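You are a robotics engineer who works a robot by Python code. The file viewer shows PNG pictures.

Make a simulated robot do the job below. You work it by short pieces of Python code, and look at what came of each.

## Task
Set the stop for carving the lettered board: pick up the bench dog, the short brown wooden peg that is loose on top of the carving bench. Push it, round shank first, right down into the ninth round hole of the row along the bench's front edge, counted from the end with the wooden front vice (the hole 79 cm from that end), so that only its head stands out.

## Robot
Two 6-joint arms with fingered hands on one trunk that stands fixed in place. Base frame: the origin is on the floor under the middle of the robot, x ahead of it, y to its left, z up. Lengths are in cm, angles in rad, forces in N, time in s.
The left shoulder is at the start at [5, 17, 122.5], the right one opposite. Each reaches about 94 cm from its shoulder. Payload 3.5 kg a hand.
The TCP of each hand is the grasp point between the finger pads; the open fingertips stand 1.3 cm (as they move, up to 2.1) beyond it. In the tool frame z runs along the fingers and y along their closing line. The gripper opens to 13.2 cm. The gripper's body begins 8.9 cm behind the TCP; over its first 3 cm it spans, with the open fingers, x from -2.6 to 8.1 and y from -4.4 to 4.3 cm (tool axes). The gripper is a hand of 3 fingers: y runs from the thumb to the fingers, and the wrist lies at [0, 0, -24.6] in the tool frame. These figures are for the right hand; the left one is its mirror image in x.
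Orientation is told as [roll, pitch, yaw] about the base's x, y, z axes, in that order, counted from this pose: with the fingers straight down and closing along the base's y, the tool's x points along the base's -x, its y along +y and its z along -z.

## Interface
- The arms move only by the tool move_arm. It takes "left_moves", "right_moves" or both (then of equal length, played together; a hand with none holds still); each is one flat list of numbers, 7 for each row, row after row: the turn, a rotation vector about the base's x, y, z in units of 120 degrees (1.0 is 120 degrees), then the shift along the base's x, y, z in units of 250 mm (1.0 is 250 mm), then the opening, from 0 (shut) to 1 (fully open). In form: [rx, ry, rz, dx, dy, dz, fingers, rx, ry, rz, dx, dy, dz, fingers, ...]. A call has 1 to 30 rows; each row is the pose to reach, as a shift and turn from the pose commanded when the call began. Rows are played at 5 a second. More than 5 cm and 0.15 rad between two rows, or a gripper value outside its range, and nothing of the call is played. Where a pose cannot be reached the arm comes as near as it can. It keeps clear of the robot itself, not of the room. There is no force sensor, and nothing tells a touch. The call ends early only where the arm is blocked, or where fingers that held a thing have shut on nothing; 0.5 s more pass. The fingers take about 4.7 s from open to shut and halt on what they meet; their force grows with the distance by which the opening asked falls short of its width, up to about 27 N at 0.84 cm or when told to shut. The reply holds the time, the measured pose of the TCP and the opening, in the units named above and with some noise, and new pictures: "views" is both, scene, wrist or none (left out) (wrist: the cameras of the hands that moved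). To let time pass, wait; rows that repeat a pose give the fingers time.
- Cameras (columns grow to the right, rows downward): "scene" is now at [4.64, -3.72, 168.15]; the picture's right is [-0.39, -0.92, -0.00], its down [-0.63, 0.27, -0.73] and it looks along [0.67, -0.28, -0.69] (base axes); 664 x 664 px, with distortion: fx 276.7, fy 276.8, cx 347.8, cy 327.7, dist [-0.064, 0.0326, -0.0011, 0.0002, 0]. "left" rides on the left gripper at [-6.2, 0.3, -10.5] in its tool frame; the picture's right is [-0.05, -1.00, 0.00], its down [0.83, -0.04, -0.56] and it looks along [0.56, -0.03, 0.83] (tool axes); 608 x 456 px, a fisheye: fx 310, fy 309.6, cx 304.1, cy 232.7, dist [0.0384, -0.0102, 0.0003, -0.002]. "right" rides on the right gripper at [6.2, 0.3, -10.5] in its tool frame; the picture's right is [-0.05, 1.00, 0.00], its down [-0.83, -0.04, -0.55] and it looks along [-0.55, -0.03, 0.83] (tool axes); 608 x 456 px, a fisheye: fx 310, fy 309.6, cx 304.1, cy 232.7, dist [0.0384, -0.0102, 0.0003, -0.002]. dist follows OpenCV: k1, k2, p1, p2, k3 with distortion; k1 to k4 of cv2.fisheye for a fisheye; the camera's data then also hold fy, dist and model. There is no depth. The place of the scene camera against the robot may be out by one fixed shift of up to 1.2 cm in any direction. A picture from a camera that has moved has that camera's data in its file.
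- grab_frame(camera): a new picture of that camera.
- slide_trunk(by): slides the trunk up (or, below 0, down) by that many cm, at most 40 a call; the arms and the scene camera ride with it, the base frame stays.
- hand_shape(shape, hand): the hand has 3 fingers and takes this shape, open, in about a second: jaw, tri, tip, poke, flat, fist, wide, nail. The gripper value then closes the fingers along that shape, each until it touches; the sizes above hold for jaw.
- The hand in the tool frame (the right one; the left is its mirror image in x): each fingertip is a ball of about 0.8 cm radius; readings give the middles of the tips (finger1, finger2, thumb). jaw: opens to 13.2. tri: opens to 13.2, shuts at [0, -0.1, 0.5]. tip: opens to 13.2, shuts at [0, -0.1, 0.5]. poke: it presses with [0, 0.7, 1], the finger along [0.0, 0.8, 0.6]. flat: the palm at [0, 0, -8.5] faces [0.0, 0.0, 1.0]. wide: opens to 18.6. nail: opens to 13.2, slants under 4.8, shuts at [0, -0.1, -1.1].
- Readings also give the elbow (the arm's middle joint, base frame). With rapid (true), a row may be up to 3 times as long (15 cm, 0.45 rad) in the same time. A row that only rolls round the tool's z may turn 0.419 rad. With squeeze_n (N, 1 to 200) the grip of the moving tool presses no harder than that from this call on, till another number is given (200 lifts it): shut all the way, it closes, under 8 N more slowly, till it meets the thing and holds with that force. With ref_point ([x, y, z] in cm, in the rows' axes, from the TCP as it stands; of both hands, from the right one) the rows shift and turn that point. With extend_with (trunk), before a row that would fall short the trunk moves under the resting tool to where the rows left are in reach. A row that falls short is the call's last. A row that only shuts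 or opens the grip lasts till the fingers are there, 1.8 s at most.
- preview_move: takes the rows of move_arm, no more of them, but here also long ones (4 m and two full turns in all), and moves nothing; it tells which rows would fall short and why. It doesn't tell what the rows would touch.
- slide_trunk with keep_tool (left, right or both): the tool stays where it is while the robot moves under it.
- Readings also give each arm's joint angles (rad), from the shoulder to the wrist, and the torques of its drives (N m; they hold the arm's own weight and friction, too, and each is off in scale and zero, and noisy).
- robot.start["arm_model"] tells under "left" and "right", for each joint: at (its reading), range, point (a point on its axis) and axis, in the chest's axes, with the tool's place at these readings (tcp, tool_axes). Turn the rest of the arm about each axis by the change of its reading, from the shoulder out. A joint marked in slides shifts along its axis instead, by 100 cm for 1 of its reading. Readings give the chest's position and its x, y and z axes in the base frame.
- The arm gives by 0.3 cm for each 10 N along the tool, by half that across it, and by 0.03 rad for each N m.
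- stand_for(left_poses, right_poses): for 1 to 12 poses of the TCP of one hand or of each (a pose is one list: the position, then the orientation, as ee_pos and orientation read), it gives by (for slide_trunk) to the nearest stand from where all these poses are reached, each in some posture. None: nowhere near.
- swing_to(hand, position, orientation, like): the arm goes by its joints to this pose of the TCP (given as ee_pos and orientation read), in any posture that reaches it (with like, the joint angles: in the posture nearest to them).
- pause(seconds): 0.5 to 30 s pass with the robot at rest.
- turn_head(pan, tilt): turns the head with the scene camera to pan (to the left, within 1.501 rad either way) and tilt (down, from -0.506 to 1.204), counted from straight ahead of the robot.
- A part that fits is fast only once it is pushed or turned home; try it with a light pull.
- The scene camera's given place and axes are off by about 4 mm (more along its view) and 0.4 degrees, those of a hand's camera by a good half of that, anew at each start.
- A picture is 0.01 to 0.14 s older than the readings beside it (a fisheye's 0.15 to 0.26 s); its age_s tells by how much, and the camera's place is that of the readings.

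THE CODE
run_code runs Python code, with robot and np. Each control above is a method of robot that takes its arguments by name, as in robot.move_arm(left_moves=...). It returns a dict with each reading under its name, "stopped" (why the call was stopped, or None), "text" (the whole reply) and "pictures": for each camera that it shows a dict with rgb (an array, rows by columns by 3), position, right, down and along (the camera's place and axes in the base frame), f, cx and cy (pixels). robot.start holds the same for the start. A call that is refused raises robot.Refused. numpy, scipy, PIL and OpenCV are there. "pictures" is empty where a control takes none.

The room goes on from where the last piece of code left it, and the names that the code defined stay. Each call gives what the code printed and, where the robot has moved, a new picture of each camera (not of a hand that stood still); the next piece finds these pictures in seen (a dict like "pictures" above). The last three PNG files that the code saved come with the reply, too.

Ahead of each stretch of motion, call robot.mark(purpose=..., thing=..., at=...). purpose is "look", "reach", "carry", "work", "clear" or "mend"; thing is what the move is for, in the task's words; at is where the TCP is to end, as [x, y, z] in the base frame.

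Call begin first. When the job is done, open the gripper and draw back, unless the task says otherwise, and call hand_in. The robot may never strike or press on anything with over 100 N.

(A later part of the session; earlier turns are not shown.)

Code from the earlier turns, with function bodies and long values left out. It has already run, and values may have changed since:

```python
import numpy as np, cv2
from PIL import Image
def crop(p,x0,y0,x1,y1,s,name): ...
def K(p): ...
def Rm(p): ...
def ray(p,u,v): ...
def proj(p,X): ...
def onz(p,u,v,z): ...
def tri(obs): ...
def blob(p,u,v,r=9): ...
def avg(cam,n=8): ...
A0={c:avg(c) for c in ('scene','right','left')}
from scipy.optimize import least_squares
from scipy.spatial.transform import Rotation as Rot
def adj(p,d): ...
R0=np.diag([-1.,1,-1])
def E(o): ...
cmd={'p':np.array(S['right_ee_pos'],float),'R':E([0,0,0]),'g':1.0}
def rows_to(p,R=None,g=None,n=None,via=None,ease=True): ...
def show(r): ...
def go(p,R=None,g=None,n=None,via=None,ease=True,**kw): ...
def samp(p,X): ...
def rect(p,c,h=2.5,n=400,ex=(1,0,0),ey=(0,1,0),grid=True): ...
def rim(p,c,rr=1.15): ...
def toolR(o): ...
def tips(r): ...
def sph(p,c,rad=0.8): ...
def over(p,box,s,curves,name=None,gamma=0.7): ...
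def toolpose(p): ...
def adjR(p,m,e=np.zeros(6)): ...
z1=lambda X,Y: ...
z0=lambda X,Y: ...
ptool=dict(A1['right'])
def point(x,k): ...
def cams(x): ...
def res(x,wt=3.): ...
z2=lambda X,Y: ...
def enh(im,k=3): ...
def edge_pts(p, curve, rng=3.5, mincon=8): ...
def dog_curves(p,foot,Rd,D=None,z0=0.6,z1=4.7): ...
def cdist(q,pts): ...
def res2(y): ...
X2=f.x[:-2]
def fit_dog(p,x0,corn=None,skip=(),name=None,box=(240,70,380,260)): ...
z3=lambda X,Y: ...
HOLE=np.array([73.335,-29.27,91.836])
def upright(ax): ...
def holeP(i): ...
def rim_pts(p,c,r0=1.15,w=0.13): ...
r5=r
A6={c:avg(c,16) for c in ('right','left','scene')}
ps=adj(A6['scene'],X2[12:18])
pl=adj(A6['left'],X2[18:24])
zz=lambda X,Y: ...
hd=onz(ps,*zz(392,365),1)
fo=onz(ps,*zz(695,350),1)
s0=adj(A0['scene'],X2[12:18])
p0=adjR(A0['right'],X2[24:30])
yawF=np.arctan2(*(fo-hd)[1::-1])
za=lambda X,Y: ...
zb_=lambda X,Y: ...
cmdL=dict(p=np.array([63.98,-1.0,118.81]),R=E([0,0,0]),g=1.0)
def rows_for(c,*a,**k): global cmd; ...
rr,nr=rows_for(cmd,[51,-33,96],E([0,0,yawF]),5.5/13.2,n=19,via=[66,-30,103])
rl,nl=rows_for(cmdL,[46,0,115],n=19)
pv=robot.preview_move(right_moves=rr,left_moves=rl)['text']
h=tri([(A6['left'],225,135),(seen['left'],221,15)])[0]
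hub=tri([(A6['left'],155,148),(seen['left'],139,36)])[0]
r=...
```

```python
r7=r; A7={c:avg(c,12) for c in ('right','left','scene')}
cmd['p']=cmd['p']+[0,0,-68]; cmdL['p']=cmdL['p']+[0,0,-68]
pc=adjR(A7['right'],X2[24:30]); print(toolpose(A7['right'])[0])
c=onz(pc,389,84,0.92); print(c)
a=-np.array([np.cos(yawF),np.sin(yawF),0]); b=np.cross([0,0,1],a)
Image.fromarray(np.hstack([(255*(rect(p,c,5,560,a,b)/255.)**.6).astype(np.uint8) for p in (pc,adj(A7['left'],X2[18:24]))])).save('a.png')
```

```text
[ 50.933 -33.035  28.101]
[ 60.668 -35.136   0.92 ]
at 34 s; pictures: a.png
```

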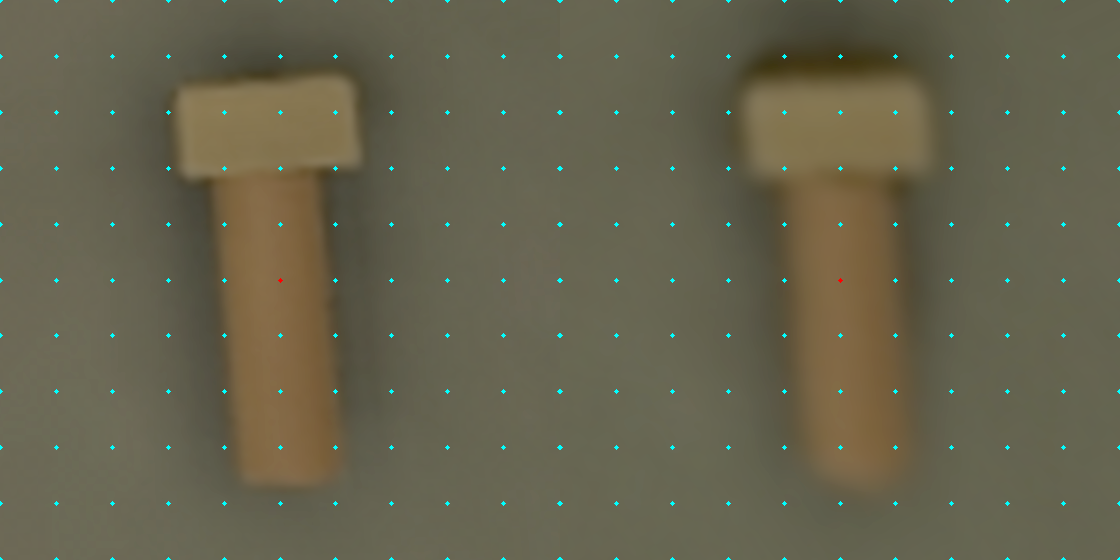

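```python
gp=c-0.3*a+0.06*b
az=np.radians(74.4); 
def floorR(az,t=np.radians(5)): return E([0,-t,az-np.pi])
Rg=floorR(az); Tg=Rg.as_matrix()@R0; print(Tg)
tgt=gp-Tg@[0,-0.05,0.48+4.0]
now=(toolpose(A7['right'])[0]+np.array(r7['right_ee_pos']))/2; print(now,cmd['p'],tgt)
kw=dict(n=13,via=[60,-34.7,17])
rows,_=rows_to(tgt,Rg,4/13.2,**kw)
pv=robot.preview_move(right_moves=rows)['text']; print(pv)
if 'every row is in reach' in pv:
    robot.mark(purpose='mend',thing='bench dog, fallen to the floor',at=tgt.round(1).tolist())
    r8=go(tgt,Rg,4/13.2,**kw)
    A8={'right':avg('right',16)}; pc=adjR(A8['right'],X2[24:30]); print(toolpose(A8['right'])[0])
    a=np.array([np.cos(az),np.sin(az),0]); b=np.cross([0,0,1],a)
    Image.fromarray((255*(rect(pc,gp,5,1000,a,b)/255.)**.6).astype(np.uint8)).save('a.png')
```

```text
[[ 0.268  0.963 -0.023]
 [ 0.959 -0.269 -0.084]
 [-0.087  0.    -0.996]]
[ 50.982 -33.002  28.1  ] [ 51. -33.  28.] [ 60.662 -35.035   5.383]
every row is in reach
right fingertips at the last pose, as now bent (base frame): [[64.4, -34.9, 4.8], [63.8, -37.2, 5.0], [57.3, -34.1, 5.0]]
t 37.6 stopped None
  right_ee_pos [60.68, -35.1, 5.56]
  right_orientation [-0.004, -0.089, -1.845]
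  right_width 4.0
  right_fingertips [[1.22, 2.72, 0.49], [-1.2, 2.83, 0.5], [-0.02, -2.94, 0.38]]
  right_joint angles [0.278, 1.176, 0.0, 0.215, -0.096, -1.18, 0.037]
  right_joint torques [-0.21, 14.61, 0.18, -9.13, 0.0, -0.11, -0.05]
  chest position [0.02, -0.15, 54.52]
[ 61.041 -35.125   5.513]
at 38 s; pictures: scene, right, a.png
```

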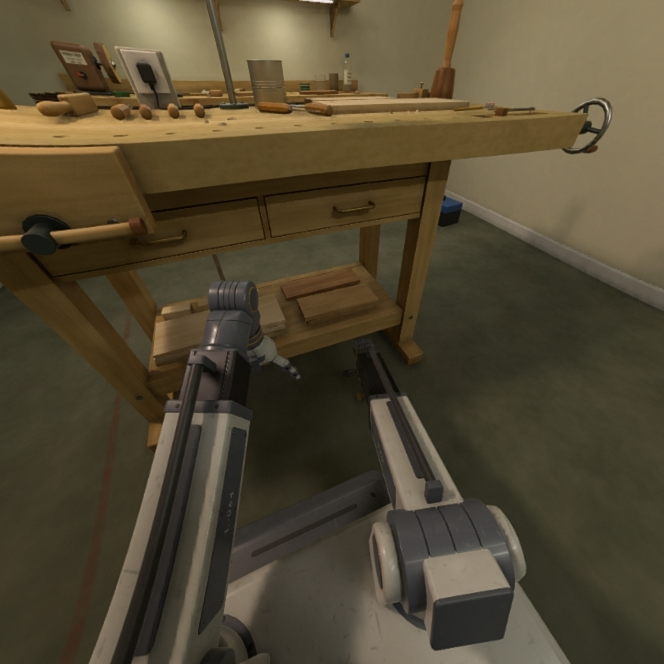

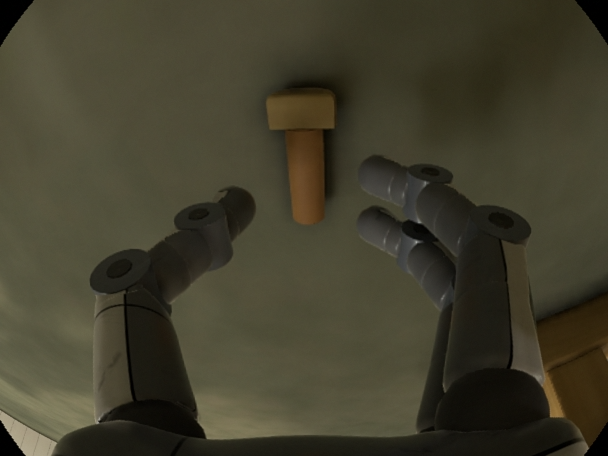

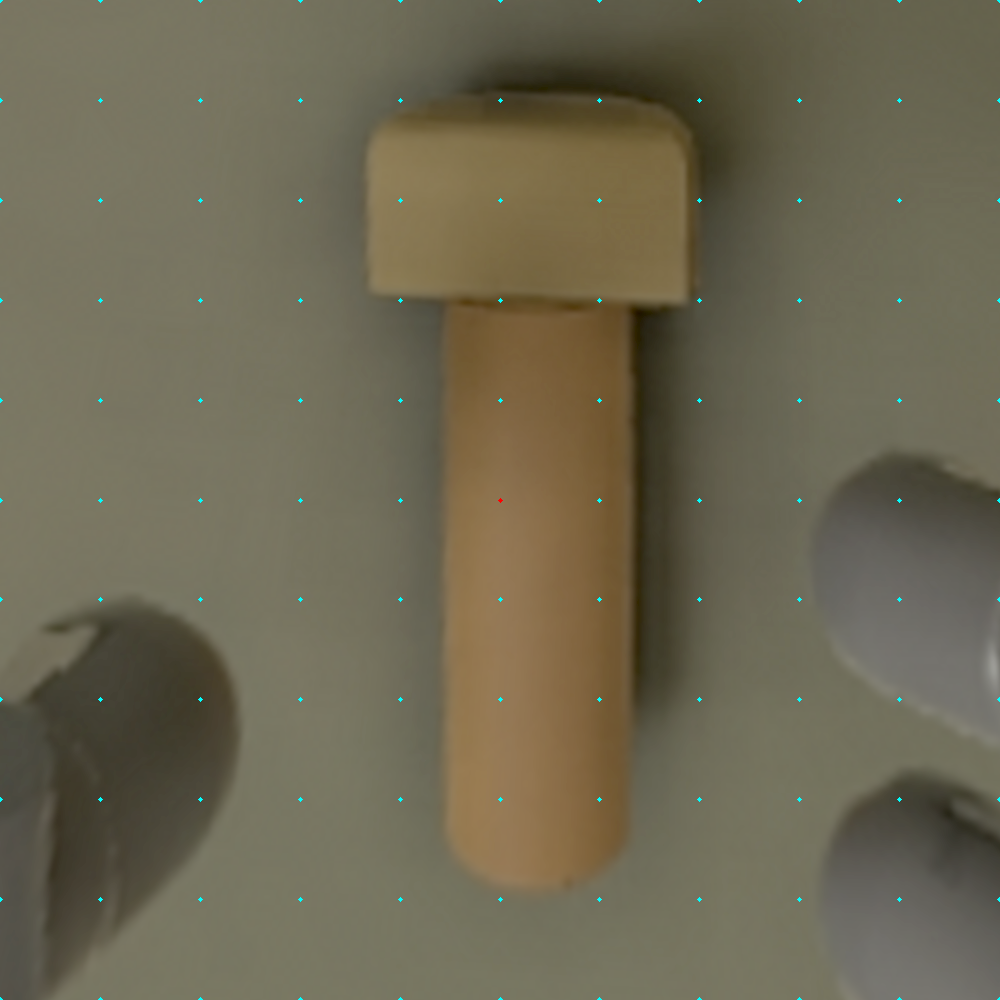

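```python
Rd0=np.c_[[0,0,-1],b,a]
x8,ft8,Rd8=fit_dog(pc,np.r_[gp-3.4*a-0.39*b,Rot.from_matrix(Rd0).as_rotvec()],skip=('ht',))
tp,T=toolpose(A8['right'])
print('foot in tool',T.T@(ft8-tp),'axis',T.T@Rd8[:,2],'grasp pt',T.T@(ft8+3.35*Rd8[:,2]-tp))
g2=gp-0.39*b-0.05*a
d=g2-T@[0,-0.07,0.47]-tp; print(d)
```

```text
cost 15.6 foot [ 59.988 -38.754   0.905] axis [ 0.261  0.964 -0.05 ] ex [ 0.125 -0.085 -0.988] sd [0.009 0.015 0.023 0.005 0.008 0.007]
foot in tool [-3.348 -0.016  4.93 ] axis [ 0.999 -0.01  -0.041] grasp pt [-0.001 -0.049  4.794]
[-0.09  -0.404 -4.125]
at 38 s; pictures: none, as the robot has not moved
```

```python
d=np.array([-0.09,-0.39,-4.17])
robot.mark(purpose='mend',thing='bench dog, fallen to the floor',at=(cmd['p']+d).round(1).tolist())
r9=go(cmd['p']+d,g=3.0/13.2,n=6)
A9={'right':avg('right',16)}; pc=adjR(A9['right'],X2[24:30]); tp9,T9=toolpose(A9['right']); print(tp9)
x9,ft9,Rd9=fit_dog(pc,np.r_[tp9+(ft8-tp-d),x8[3:]],skip=('ht',))
print('foot in tool',T9.T@(ft9-tp9),'axis',T9.T@Rd9[:,2])
for c_ in r9['right_fingertips']: print(Rd9.T@(tp9+T9@c_-ft9))
over(pc,(210,90,410,290),5,list(dog_curves(pc,ft9,Rd9).values())+[sph(pc,tp9+T9@c_) for c_ in r9['right_fingertips']],'a.png',gamma=.55);
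```

```text
t 39.2 stopped None
  right_ee_pos [60.63, -35.39, 1.4]
  right_orientation [0.002, -0.087, -1.849]
  right_width 3.22
  right_fingertips [[1.21, 2.33, 0.42], [-1.17, 2.25, 0.47], [-0.02, -2.41, 0.38]]
  right_joint angles [0.283, 1.119, 0.0, 0.23, -0.098, -1.119, 0.037]
  right_joint torques [-0.89, 11.41, 0.13, -9.59, 0.28, -0.24, -0.06]
  chest position [0.01, -0.15, 54.53]
[ 60.749 -35.472   1.352]
cost 26.5 foot [ 59.756 -38.577   0.75 ] axis [ 0.264  0.964 -0.031] ex [ 0.138 -0.07  -0.988] sd [0.007 0.011 0.014 0.003 0.005 0.004]
foot in tool [-3.193 -0.108  0.889] axis [ 0.998 -0.01  -0.058]
[ 0.16  -2.485  4.398]
[ 0.058 -2.396  2.02 ]
[-0.662  2.196  3.219]
at 39 s; pictures: scene, right, a.png
```

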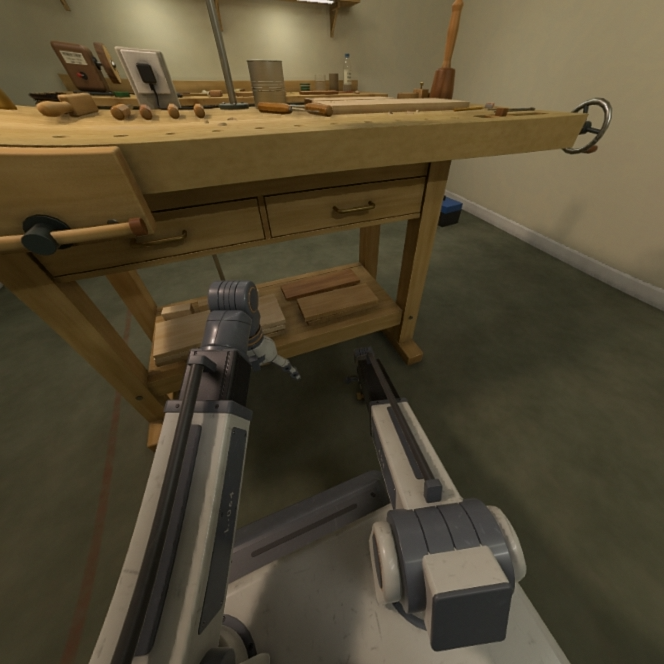

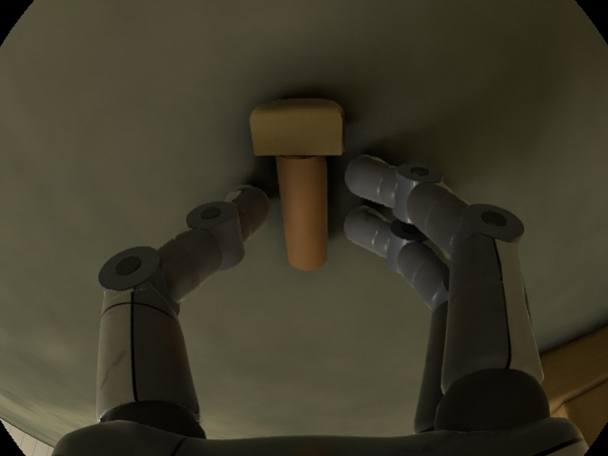

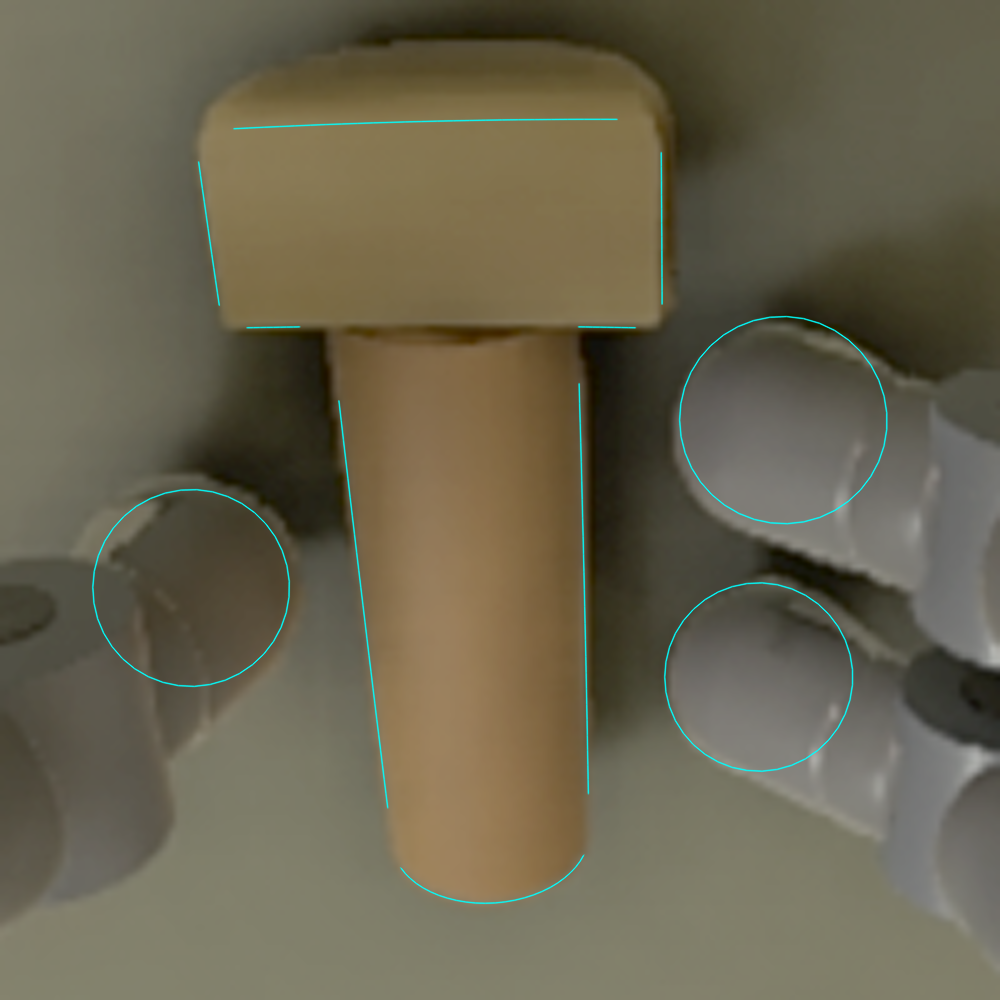

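```python
d=0.26*a+np.array([0,0,0.12])
robot.mark(purpose='mend',thing='bench dog, fallen to the floor',at=(cmd['p']+d+[0,0,4]).round(1).tolist())
rows=[]
for s,g in ((0.6,3.0/13.2),(1,2.7/13.2),(1,0.0)): rows+=[0,0,0,*(d*s/25).tolist(),g]
r=robot.move_arm(right_moves=rows,squeeze_n=10); cmd['p']=cmd['p']+d; cmd['g']=0.0; show(r); r10=r
if 1.3<r['right_width']<2.1 and abs(r['right_fingertips'][0][1]-r['right_fingertips'][1][1])<0.5:
    r10=go(cmd['p']+[0,0,4],n=6)
A10={'right':avg('right',16)}; pc=adjR(A10['right'],X2[24:30]); tp,T=toolpose(A10['right'])
over(pc,(210,90,410,290),5,[sph(pc,tp+T@c_) for c_ in r10['right_fingertips']],'a.png',gamma=.55);
```

```text
t 40.7 stopped None
  right_ee_pos [60.81, -35.31, 1.47]
  right_orientation [-0.003, -0.091, -1.847]
  right_width 2.11
  right_fingertips [[1.14, 1.58, 0.39], [-1.23, 1.59, 0.3], [-0.07, -1.54, 0.23]]
  right_joint angles [0.279, 1.119, 0.0, 0.232, -0.098, -1.122, 0.04]
  right_joint torques [-0.4, 13.39, 0.09, -9.73, -0.06, -0.2, -0.01]
  chest position [0.01, -0.15, 54.52]
at 41 s; pictures: scene, right, a.png
```

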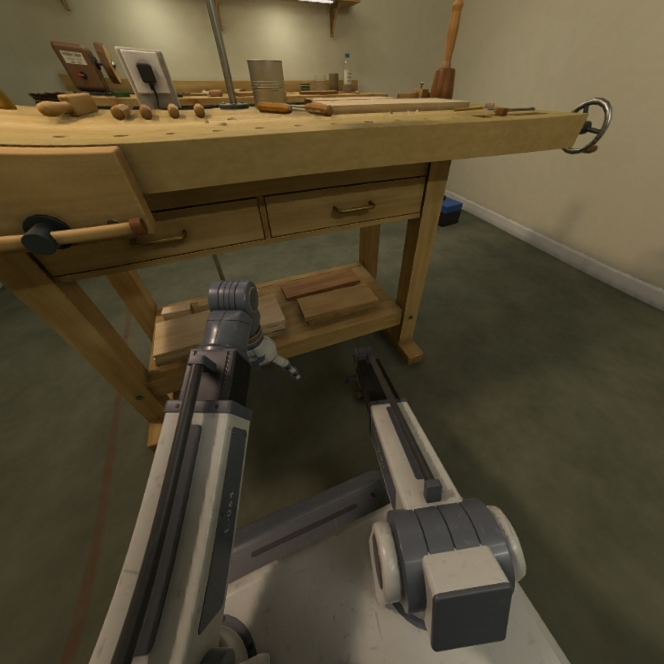

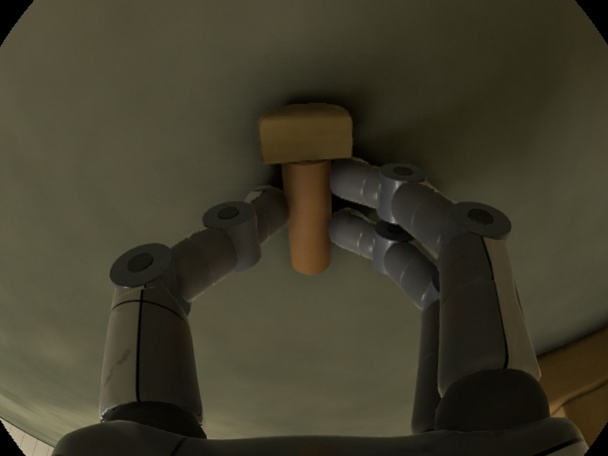

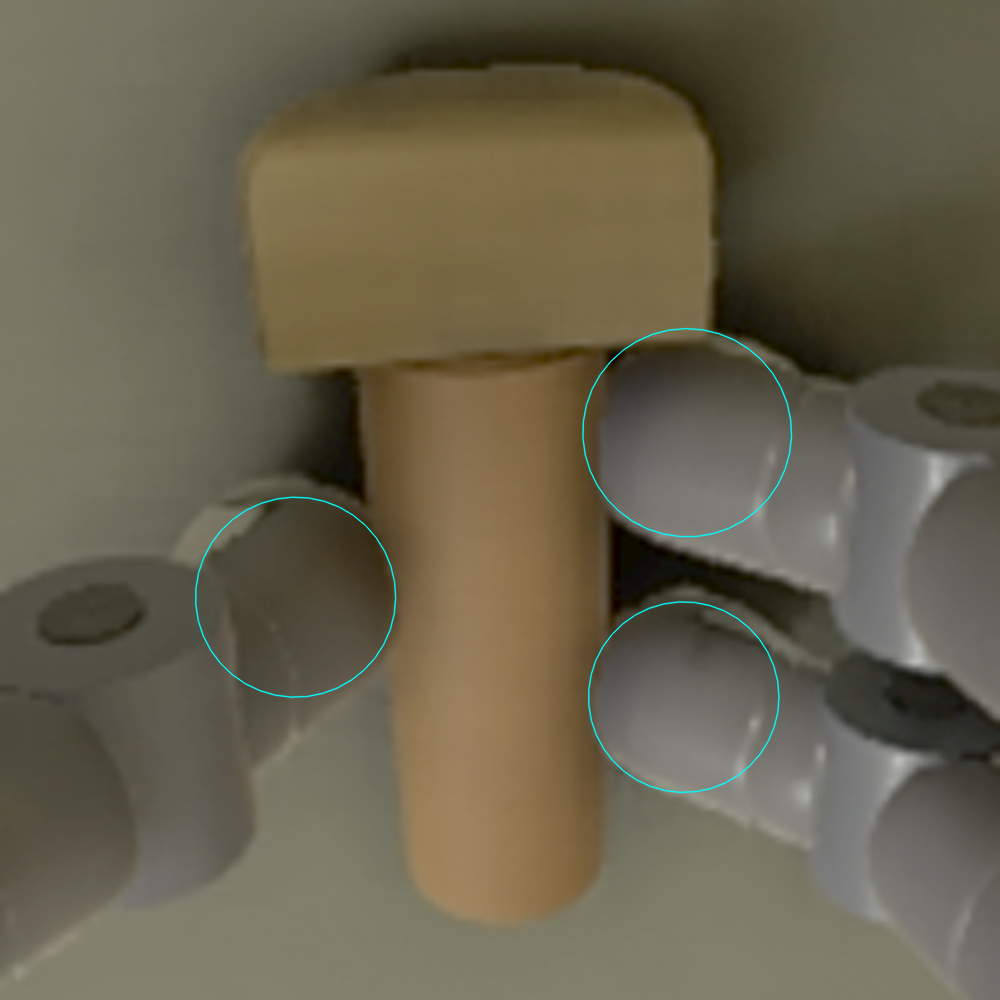

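```python
def redp(p):
    q=dict(p); im=p['rgb'].astype(float); g=np.clip((im[...,0]-im[...,1])*6+60,0,255); q['rgb']=np.repeat(g[...,None],3,2); return q
def fit_dog2(p,x0,skip=('ht',),name=None,box=(230,90,390,300),z0=0.5,z1=5.0,rngs=(5,3,2)):
    pr=redp(p); x=np.array(x0,float); pose=lambda x:(x[:3],Rot.from_rotvec(x[3:]).as_matrix())
    for rng in rngs:
        ep={k:edge_pts(pr if k in('s1','s2','foot') else p,cv,rng) for k,cv in dog_curves(p,*pose(x),z0=z0,z1=z1).items() if k not in skip}
        def rr(x):
            cv=dog_curves(p,*pose(x),z0=z0,z1=z1); r=[]
            for k,pts in ep.items():
                if len(pts): r+=list(cdist(proj(p,cv[k]),pts)/(0.12*np.sqrt(len(pts))))
            return r
        f=least_squares(rr,x,loss='soft_l1'); x=f.x
    if name: over(p,box,5,list(dog_curves(p,*pose(x),z0=z0,z1=z1).values()),name,gamma=.6)
    print('cost',round(f.cost,1)); return (x,*pose(x))
pt=adj(ptool,X2[24:30]); pt['rgb']=A10['right']['rgb']
xt,gf,gR=fit_dog2(pt,np.r_[-3.35,0.03,0.7,Rot.from_matrix(np.c_[[0.06,0,1],[0,-1,0],[1,0,-0.06]]).as_rotvec()],name='a.png')
print(gf,gR[:,2],gR[:,0])
for c_ in r10['right_fingertips']:
    w=np.array(c_)-gf; s_=w@gR[:,2]; print(round(s_,2),w-s_*gR[:,2])
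```

```text
cost 38.1
[-3.431  0.022  0.866] [ 0.999  0.004 -0.052] [ 0.052 -0.104  0.993]
4.6 [-0.019  1.54  -0.238]
2.23 [-0.03   1.559 -0.45 ]
3.38 [-0.017 -1.575 -0.461]
at 41 s; pictures: a.png
```

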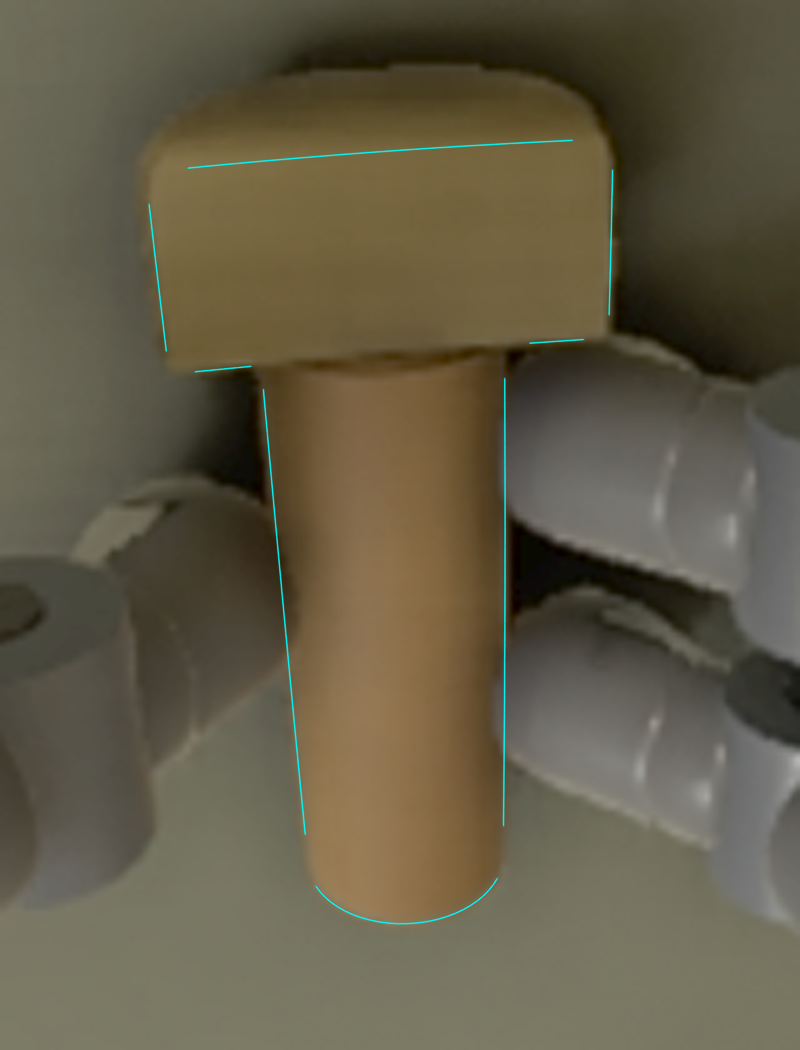

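```python
robot.mark(purpose='mend',thing='bench dog, fallen to the floor',at=(cmd['p']+[0,0,3]).round(1).tolist())
r11=go(cmd['p']+[0,0,3],n=6,squeeze_n=15)
A11={'right':avg('right',16)}
pt['rgb']=A11['right']['rgb']
over(pt,(210,90,410,290),5,list(dog_curves(pt,gf,gR).values()),'a.png',gamma=.55);
```

```text
t 42.2 stopped None
  right_ee_pos [60.65, -35.27, 4.46]
  right_orientation [-0.005, -0.091, -1.847]
  right_width 1.9
  right_fingertips [[1.21, 1.41, 0.36], [-1.18, 1.51, 0.43], [-0.07, -1.54, 0.23]]
  right_joint angles [0.279, 1.161, 0.0, 0.218, -0.096, -1.164, 0.035]
  right_joint torques [-0.24, 14.58, 0.22, -9.34, -0.07, -0.1, -0.02]
  chest position [0.02, -0.15, 54.52]
at 42 s; pictures: scene, right, a.png
```

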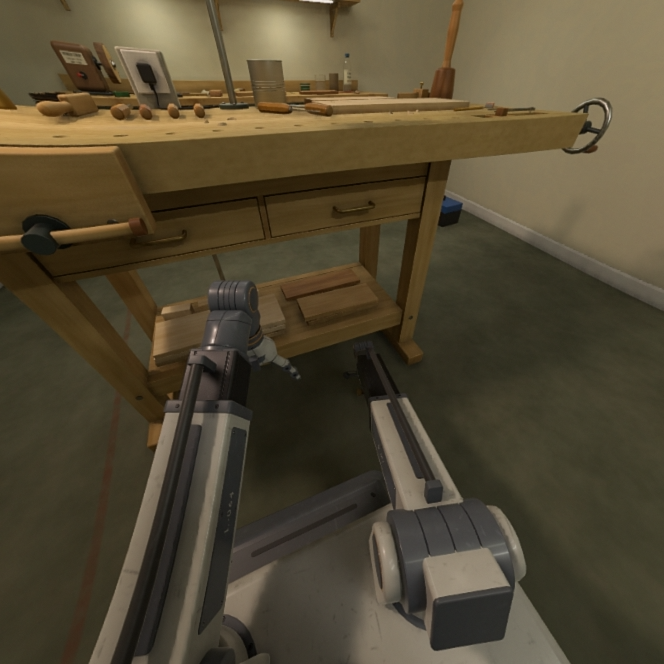

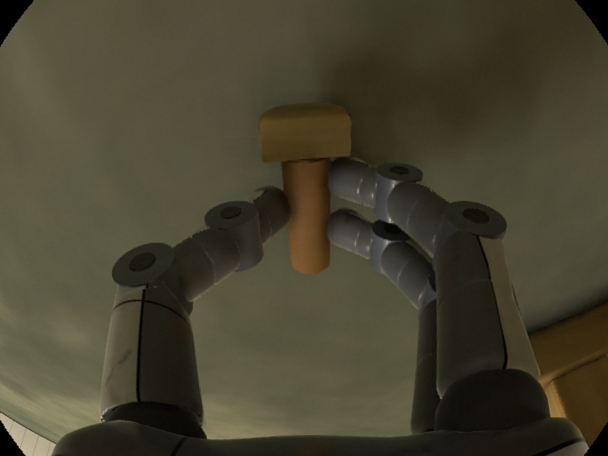

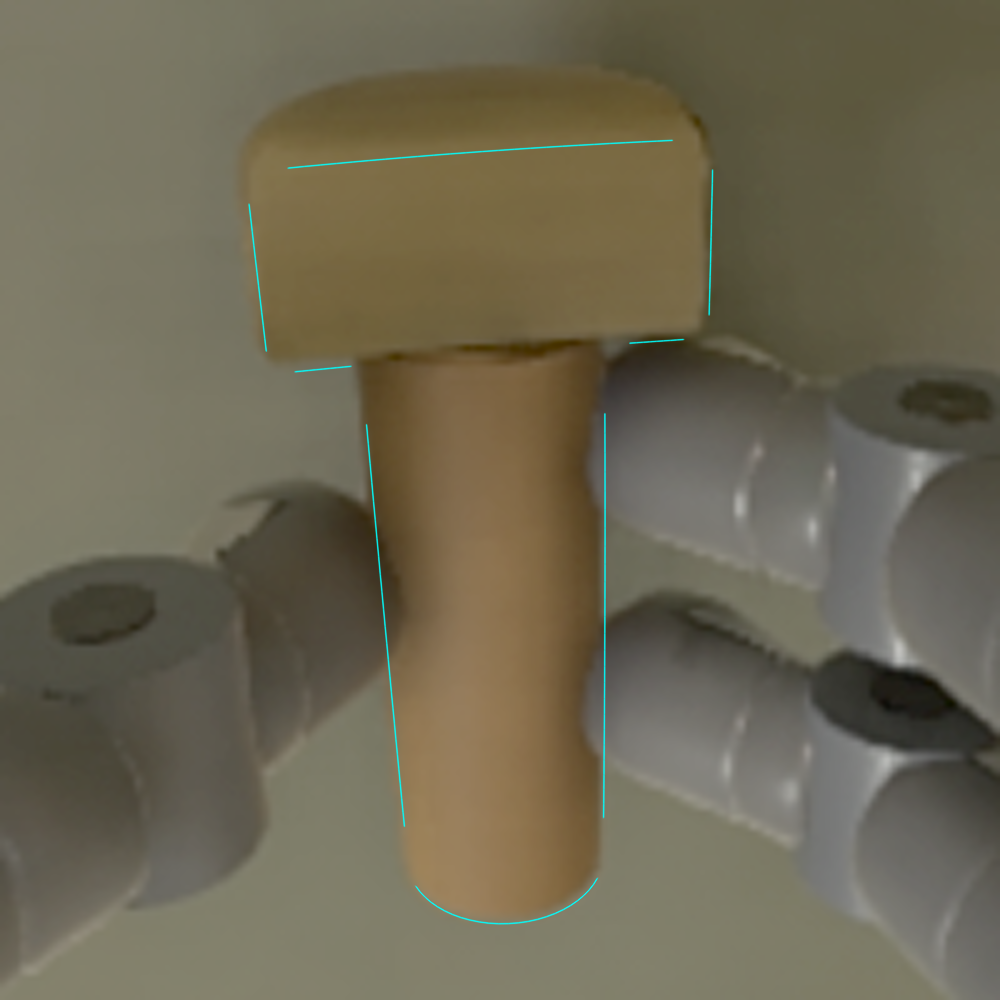

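```python
from scipy.interpolate import CubicSpline
gax=np.array([0.998,0.004,-0.065]); gax/=np.linalg.norm(gax); gft=np.array([-3.35,0.0,0.83])
SH=np.array([5.0,-17.0]); azH=np.arctan2(HOLE[1]-SH[1],HOLE[0]-SH[0])
Rend=Rot.from_euler('z',azH)*Rot.from_euler('y',-np.pi/2)*Rot.from_euler('z',-np.pi)
Rend=Rot.from_rotvec(upright(Rend.as_matrix()@R0@gax))*Rend; Te=Rend.as_matrix()@R0
pend=HOLE+[0,0,1.0]-Te@gft; wend=pend-24.6*Te[:,2]
UP=28; ps_=cmd['p']+[0,0,UP]; Ts=cmd['R'].as_matrix()@R0; ws=ps_-24.6*Ts[:,2]
pol=lambda w:[np.linalg.norm(w[:2]-SH),w[2],np.arctan2(w[1]-SH[1],w[0]-SH[0])]
y0=cmd['R'].as_euler('xyz')[2]-pol(ws)[2]; phe=np.arccos(-Te[2,2])
key=np.array([pol(ws)+[0,y0],[48,79,-.25,.06,y0-.5],[40.5,103,-.21,.36,y0-1.1],[37.5,112,-.19,.92,-3.05],[40,107,-.18,1.29,-np.pi],pol(wend)+[phe,-np.pi]])
sp=CubicSpline([0,.27,.57,.79,.92,1],key)
Rk=lambda k:Rot.from_euler('z',k[2])*Rot.from_euler('y',-k[3])*Rot.from_euler('z',k[4])
e0=(cmd['R']*Rk(key[0]).inv()).as_rotvec(); e1=(Rend*Rk(key[-1]).inv()).as_rotvec()
vel=np.minimum(np.minimum(np.arange(1,31)/4,1),(np.arange(30,0,-1)-.4)/6); ss=np.cumsum(vel)/vel.sum()
hp=np.array([[x_,y_,z_] for x_,z_ in ((-3.6,1.8),(4,1.8),(-2.8,-9),(9,-9),(9,-13),(-6,-24),(6,-24)) for y_ in (-4,4)])
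rows=[];prev=(ps_,cmd['R']);mc=99
for s in ss:
    k=sp(s); R=Rot.from_rotvec(e0*max(0,1-2*s)+e1*s)*Rk(k); T=R.as_matrix()@R0
    p=np.r_[SH+k[0]*np.array([np.cos(k[2]),np.sin(k[2])]),k[1]]+24.6*T[:,2]
    W=p+hp@T.T; cl=np.hypot(np.maximum(65-W[:,0],0),np.maximum(np.maximum(W[:,2]-92,82-W[:,2]),0)).min()
    print(p.round(1),round(np.linalg.norm(p-prev[0]),1),round((R*prev[1].inv()).magnitude(),3),round(cl,1)); prev=(p,R)
    rows+=((R*cmd['R'].inv()).as_rotvec()/np.radians(120)).tolist()+((p-ps_)/25).tolist()+[0.0]
print(robot.preview_move(right_moves=rows)['text'])
```

```text
[ 60.3 -35.   33. ] 0.8 0.017 24.6
[ 59.6 -34.6  34.5] 1.7 0.034 23.3
[ 58.5 -34.1  36.8] 2.5 0.051 21.3
[ 57.2 -33.3  39.9] 3.5 0.068 18.5
[ 56.  -32.6  43.1] 3.5 0.069 15.4
[ 54.8 -31.8  46.4] 3.5 0.069 12.4
[ 53.8 -31.1  49.7] 3.6 0.07 9.7
[ 53.  -30.5  53.1] 3.5 0.071 7.7
[ 52.3 -29.9  56.5] 3.5 0.073 7.1
[ 51.7 -29.3  59.8] 3.5 0.074 7.9
[ 51.4 -28.8  63.2] 3.4 0.077 7.3
[ 51.3 -28.3  66.5] 3.4 0.08 6.0
[ 51.4 -27.9  69.8] 3.3 0.084 5.8
[ 51.7 -27.5  73.1] 3.3 0.089 5.7
[ 52.2 -27.4  76.4] 3.3 0.095 5.8
[ 53.  -27.3  79.7] 3.4 0.102 5.9
[ 54.  -27.3  83. ] 3.5 0.11 6.0
[ 55.2 -27.4  86.3] 3.5 0.117 5.1
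[ 56.6 -27.5  89.6] 3.5 0.122 4.1
[ 58.1 -27.6  92.6] 3.4 0.124 2.8
[ 59.8 -27.7  95.4] 3.2 0.124 4.8
[ 61.5 -27.9  97.7] 2.9 0.121 3.8
[ 63.4 -28.   99.4] 2.5 0.118 3.4
[ 65.4 -28.2 100.3] 2.2 0.114 4.2
[ 67.3 -28.4 100.3] 2.0 0.104 4.3
[ 69.1 -28.6  99.5] 1.9 0.083 3.6
[ 70.6 -28.8  98.4] 1.8 0.063 2.6
[ 71.7 -29.   97.4] 1.6 0.045 1.6
[ 72.5 -29.1  96.6] 1.1 0.027 0.8
[ 72.7 -29.1  96.2] 0.4 0.01 0.5
every row is in reach
right fingertips at the last pose, as now bent (base frame): [[73.0, -30.7, 69.5], [72.8, -30.7, 67.1], [73.3, -27.7, 68.3]]
at 42 s; pictures: scene
```

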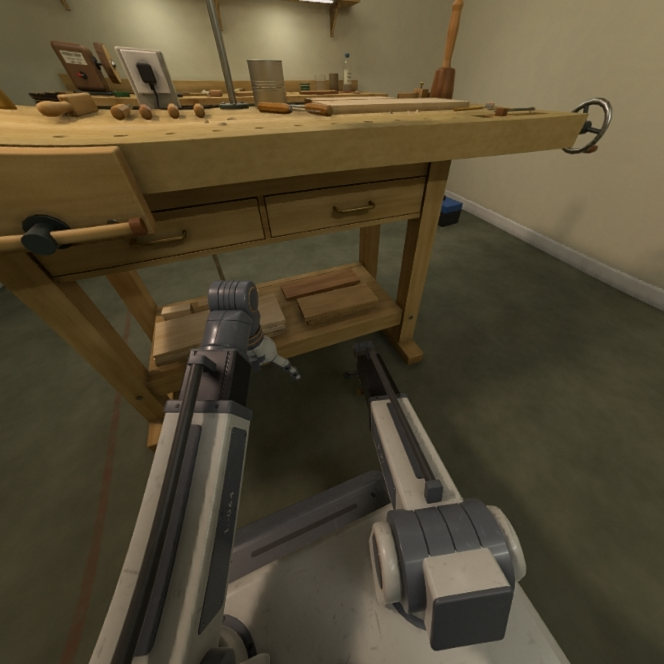

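```python
key=np.array([pol(ws)+[0,y0],[47,80,-.25,.05,y0-.5],[39,105,-.21,.32,y0-1.1],[36.5,114.5,-.19,.86,-3.05],[39.5,108.5,-.18,1.27,-np.pi],pol(wend)+[phe,-np.pi]])
sp=CubicSpline([0,.27,.57,.79,.92,1],key)
rows=[];prev=(ps_,cmd['R']);cls=[];st=[]
for s in ss:
    k=sp(s); R=Rot.from_rotvec(e0*max(0,1-2*s)+e1*s)*Rk(k); T=R.as_matrix()@R0
    p=np.r_[SH+k[0]*np.array([np.cos(k[2]),np.sin(k[2])]),k[1]]+24.6*T[:,2]
    W=p+hp@T.T; cls.append(np.hypot(np.maximum(65-W[:,0],0),np.maximum(np.maximum(W[:,2]-92,82-W[:,2]),0)).min())
    st.append((np.linalg.norm(p-prev[0]),(R*prev[1].inv()).magnitude())); prev=(p,R)
    rows+=((R*cmd['R'].inv()).as_rotvec()/np.radians(120)).tolist()+((p-ps_)/25).tolist()+[0.0]
print(np.round(cls,1),np.max(st,0))
pv=robot.preview_move(right_moves=rows)['text']; print(pv)
if 'every row is in reach' in pv and min(cls[:25])>4.2:
    robot.mark(purpose='carry',thing='bench dog',at=pend.round(1).tolist())
    r=robot.slide_trunk(by=UP); show(r)
    if not r['stopped'] and r['right_width']>1.5:
        r=robot.move_arm(right_moves=rows); show(r); r12=r; cmd.update(p=p,R=R)
        A12={'right':avg('right',16)}; pt['rgb']=A12['right']['rgb']
        over(pt,(210,90,410,330),5,list(dog_curves(pt,gf,gR).values()),'a.png',gamma=.7);
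```

```text
[24.6 23.1 21.1 18.2 15.  12.   9.5  8.   8.1  9.1  7.8  7.3  7.2  7.5
  7.7  7.9  8.5  7.6  6.5  5.5  6.6  6.3  5.3  5.4  5.3  4.4  3.1  1.9
  0.9  0.5] [3.735 0.127]
every row is in reach
right fingertips at the last pose, as now bent (base frame): [[73.0, -30.7, 69.5], [72.8, -30.7, 67.1], [73.3, -27.7, 68.3]]
t 46.1 stopped None
  right_ee_pos [60.74, -35.29, 32.3]
  right_orientation [-0.005, -0.091, -1.847]
  right_width 1.76
  right_fingertips [[1.21, 1.41, 0.36], [-1.23, 1.44, 0.54], [-0.03, -1.41, 0.28]]
  right_joint angles [0.279, 1.161, 0.0, 0.218, -0.096, -1.164, 0.035]
  right_joint torques [-0.43, 14.11, 0.01, -9.75, 0.01, -0.04, -0.01]
  chest position [0.06, -0.02, 82.35]
t 53.0 stopped None
  right_ee_pos [72.85, -29.27, 96.31]
  right_orientation [0.023, 1.5, 2.984]
  right_width 1.71
  right_fingertips [[1.23, 1.49, 0.43], [-1.23, 1.44, 0.54], [-0.03, -1.41, 0.28]]
  right_joint angles [0.178, 1.911, 0.0, 0.051, -0.003, -0.41, 1.573]
  right_joint torques [-0.49, 12.66, 0.03, 8.6, 0.01, 0.88, -0.02]
  chest position [0.05, -0.01, 82.36]
at 53 s; pictures: scene, right, left, a.png
```

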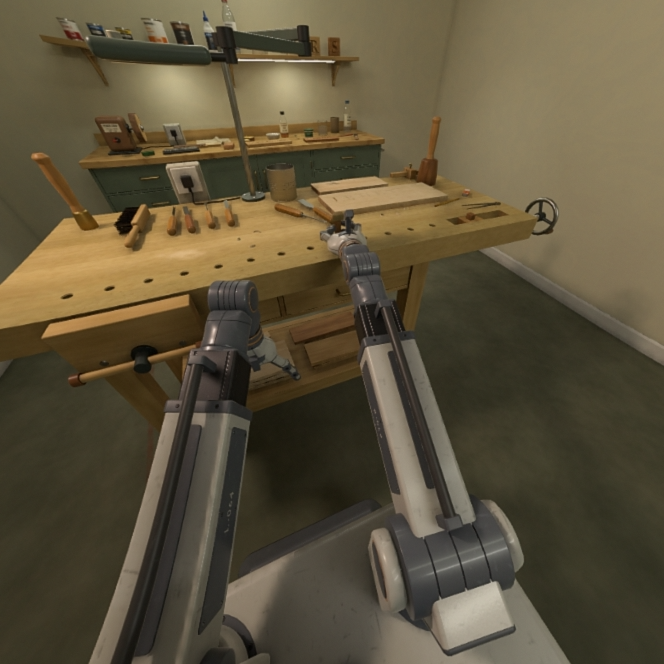

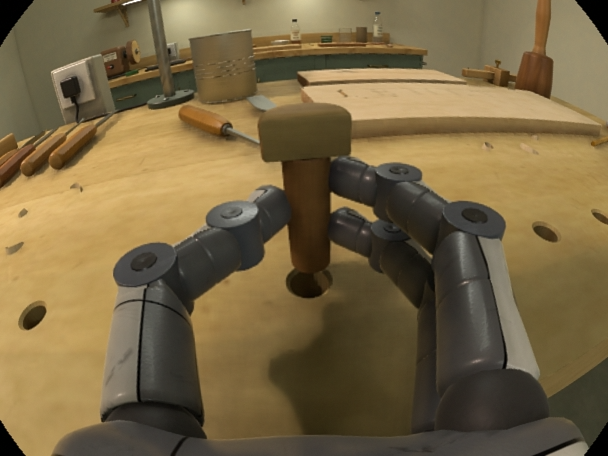

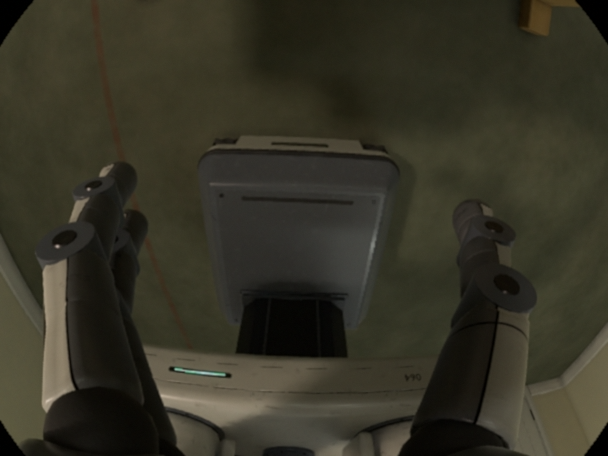

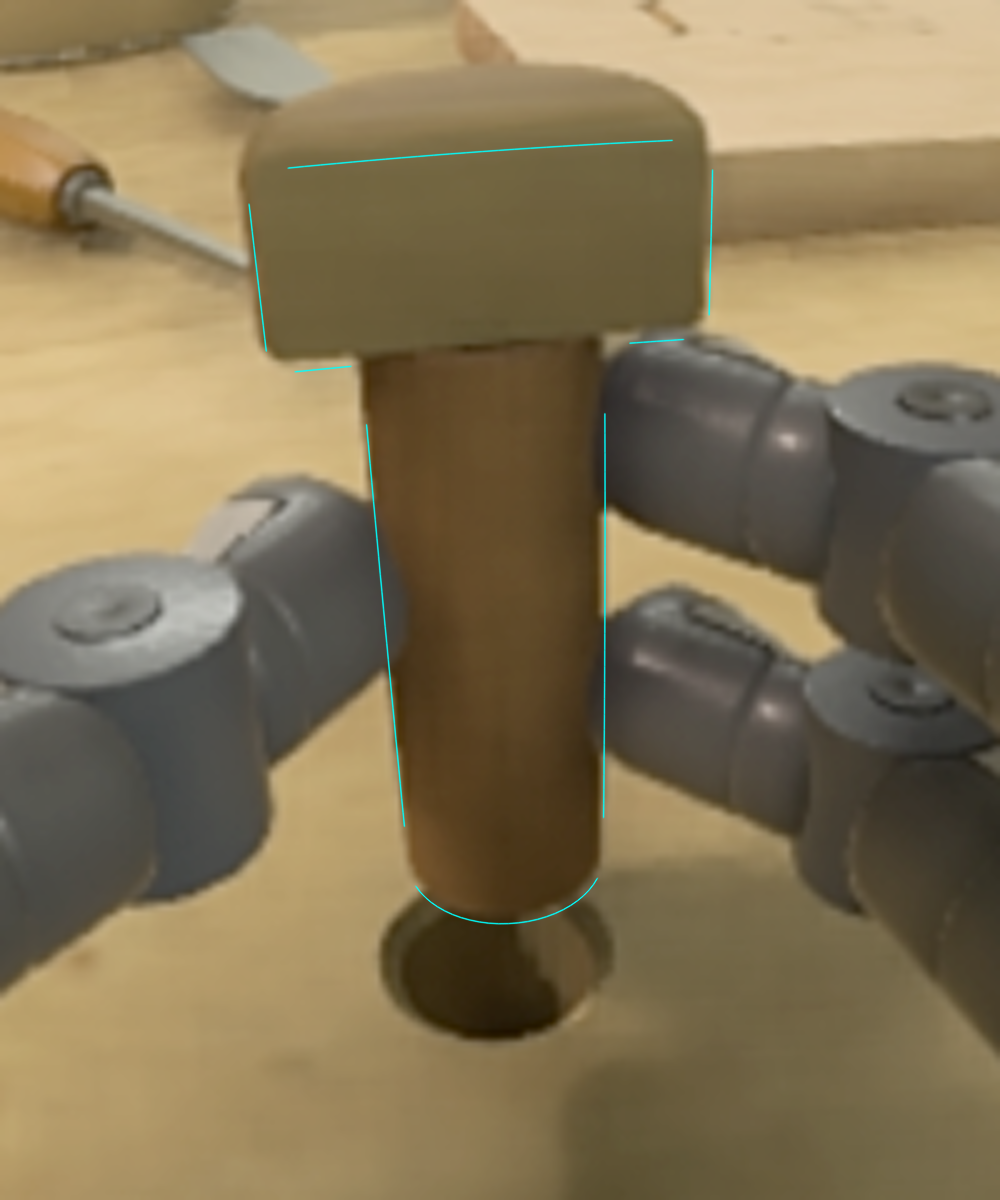

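```python
def fit_dog3(p,x0,name=None,skip=(),zr=(0.45,5.1)):
    x=np.array(x0,float); pose=lambda x:(x[:3],Rot.from_rotvec(x[3:]).as_matrix())
    for rng in (4,2.5,2):
        cv=dog_curves(p,*pose(x),z0=zr[0],z1=zr[1]); ep={k:edge_pts(p,c_,rng) for k,c_ in cv.items() if k not in skip}
        for k in ('s1','s2'):
            q=ep[k]; left=q[:,0].mean()<305; v=q[:,1]
            ep[k]=q[((v>163)&(v<187))|(v>228)] if left else q[((v>196)&(v<211))|(v>242)]
        def rr(x):
            cv=dog_curves(p,*pose(x),z0=zr[0],z1=zr[1]); r=[]
            for k,pts in ep.items():
                if len(pts): r+=list(cdist(proj(p,cv[k]),pts)/(0.12*np.sqrt(len(pts))))
            return r
        f=least_squares(rr,x,loss='soft_l1'); x=f.x
    cv=dog_curves(p,*pose(x),z0=zr[0],z1=zr[1])
    print({k:round(float(cdist(proj(p,cv[k]),q).mean()),2) for k,q in ep.items() if len(q)})
    if name: over(p,(240,95,380,310),5,list(cv.values()),name)
    ft,Rd=pose(x); print('cost',round(f.cost,1),'foot',ft,'axis',Rd[:,2]); return x,ft,Rd
pc=adjR(A12['right'],X2[24:30]); tp,T=toolpose(A12['right']); print(tp)
x0=np.r_[tp+T@gf,Rot.from_matrix(T@gR).as_rotvec()]
fit_dog3(pc,x0,skip=('ht',)); x12,ft,Rd=fit_dog3(pc,x0,'a.png'); print('tool',T.T@(ft-tp),T.T@Rd[:,2])
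Image.fromarray(np.vstack([np.hstack([rect(pc,holeP(i)+[0,0,dz],2,300) for i in (7,9,11,12)]) for dz in (0.15,0,-.15)])).save('b.png')
```

```text
[ 72.973 -29.296  96.296]
{'s1': 0.08, 's2': -0.1, 'foot': -0.01, 'hb1': 0.03, 'hb2': -0.01, 'h1': 0.04, 'h2': 0.02}
cost 16.5 foot [ 73.601 -29.437  92.894] axis [0.013 0.001 1.   ]
{'s1': 0.1, 's2': -0.13, 'foot': 0.03, 'hb1': 0.18, 'hb2': 0.18, 'ht': -0.32, 'h1': 0.01, 'h2': 0.07}
cost 24.8 foot [ 73.589 -29.434  92.906] axis [0.013 0.001 1.   ]
tool [-3.336  0.013  0.875] [ 0.998  0.    -0.059]
at 53 s; pictures: a.png, b.png
```

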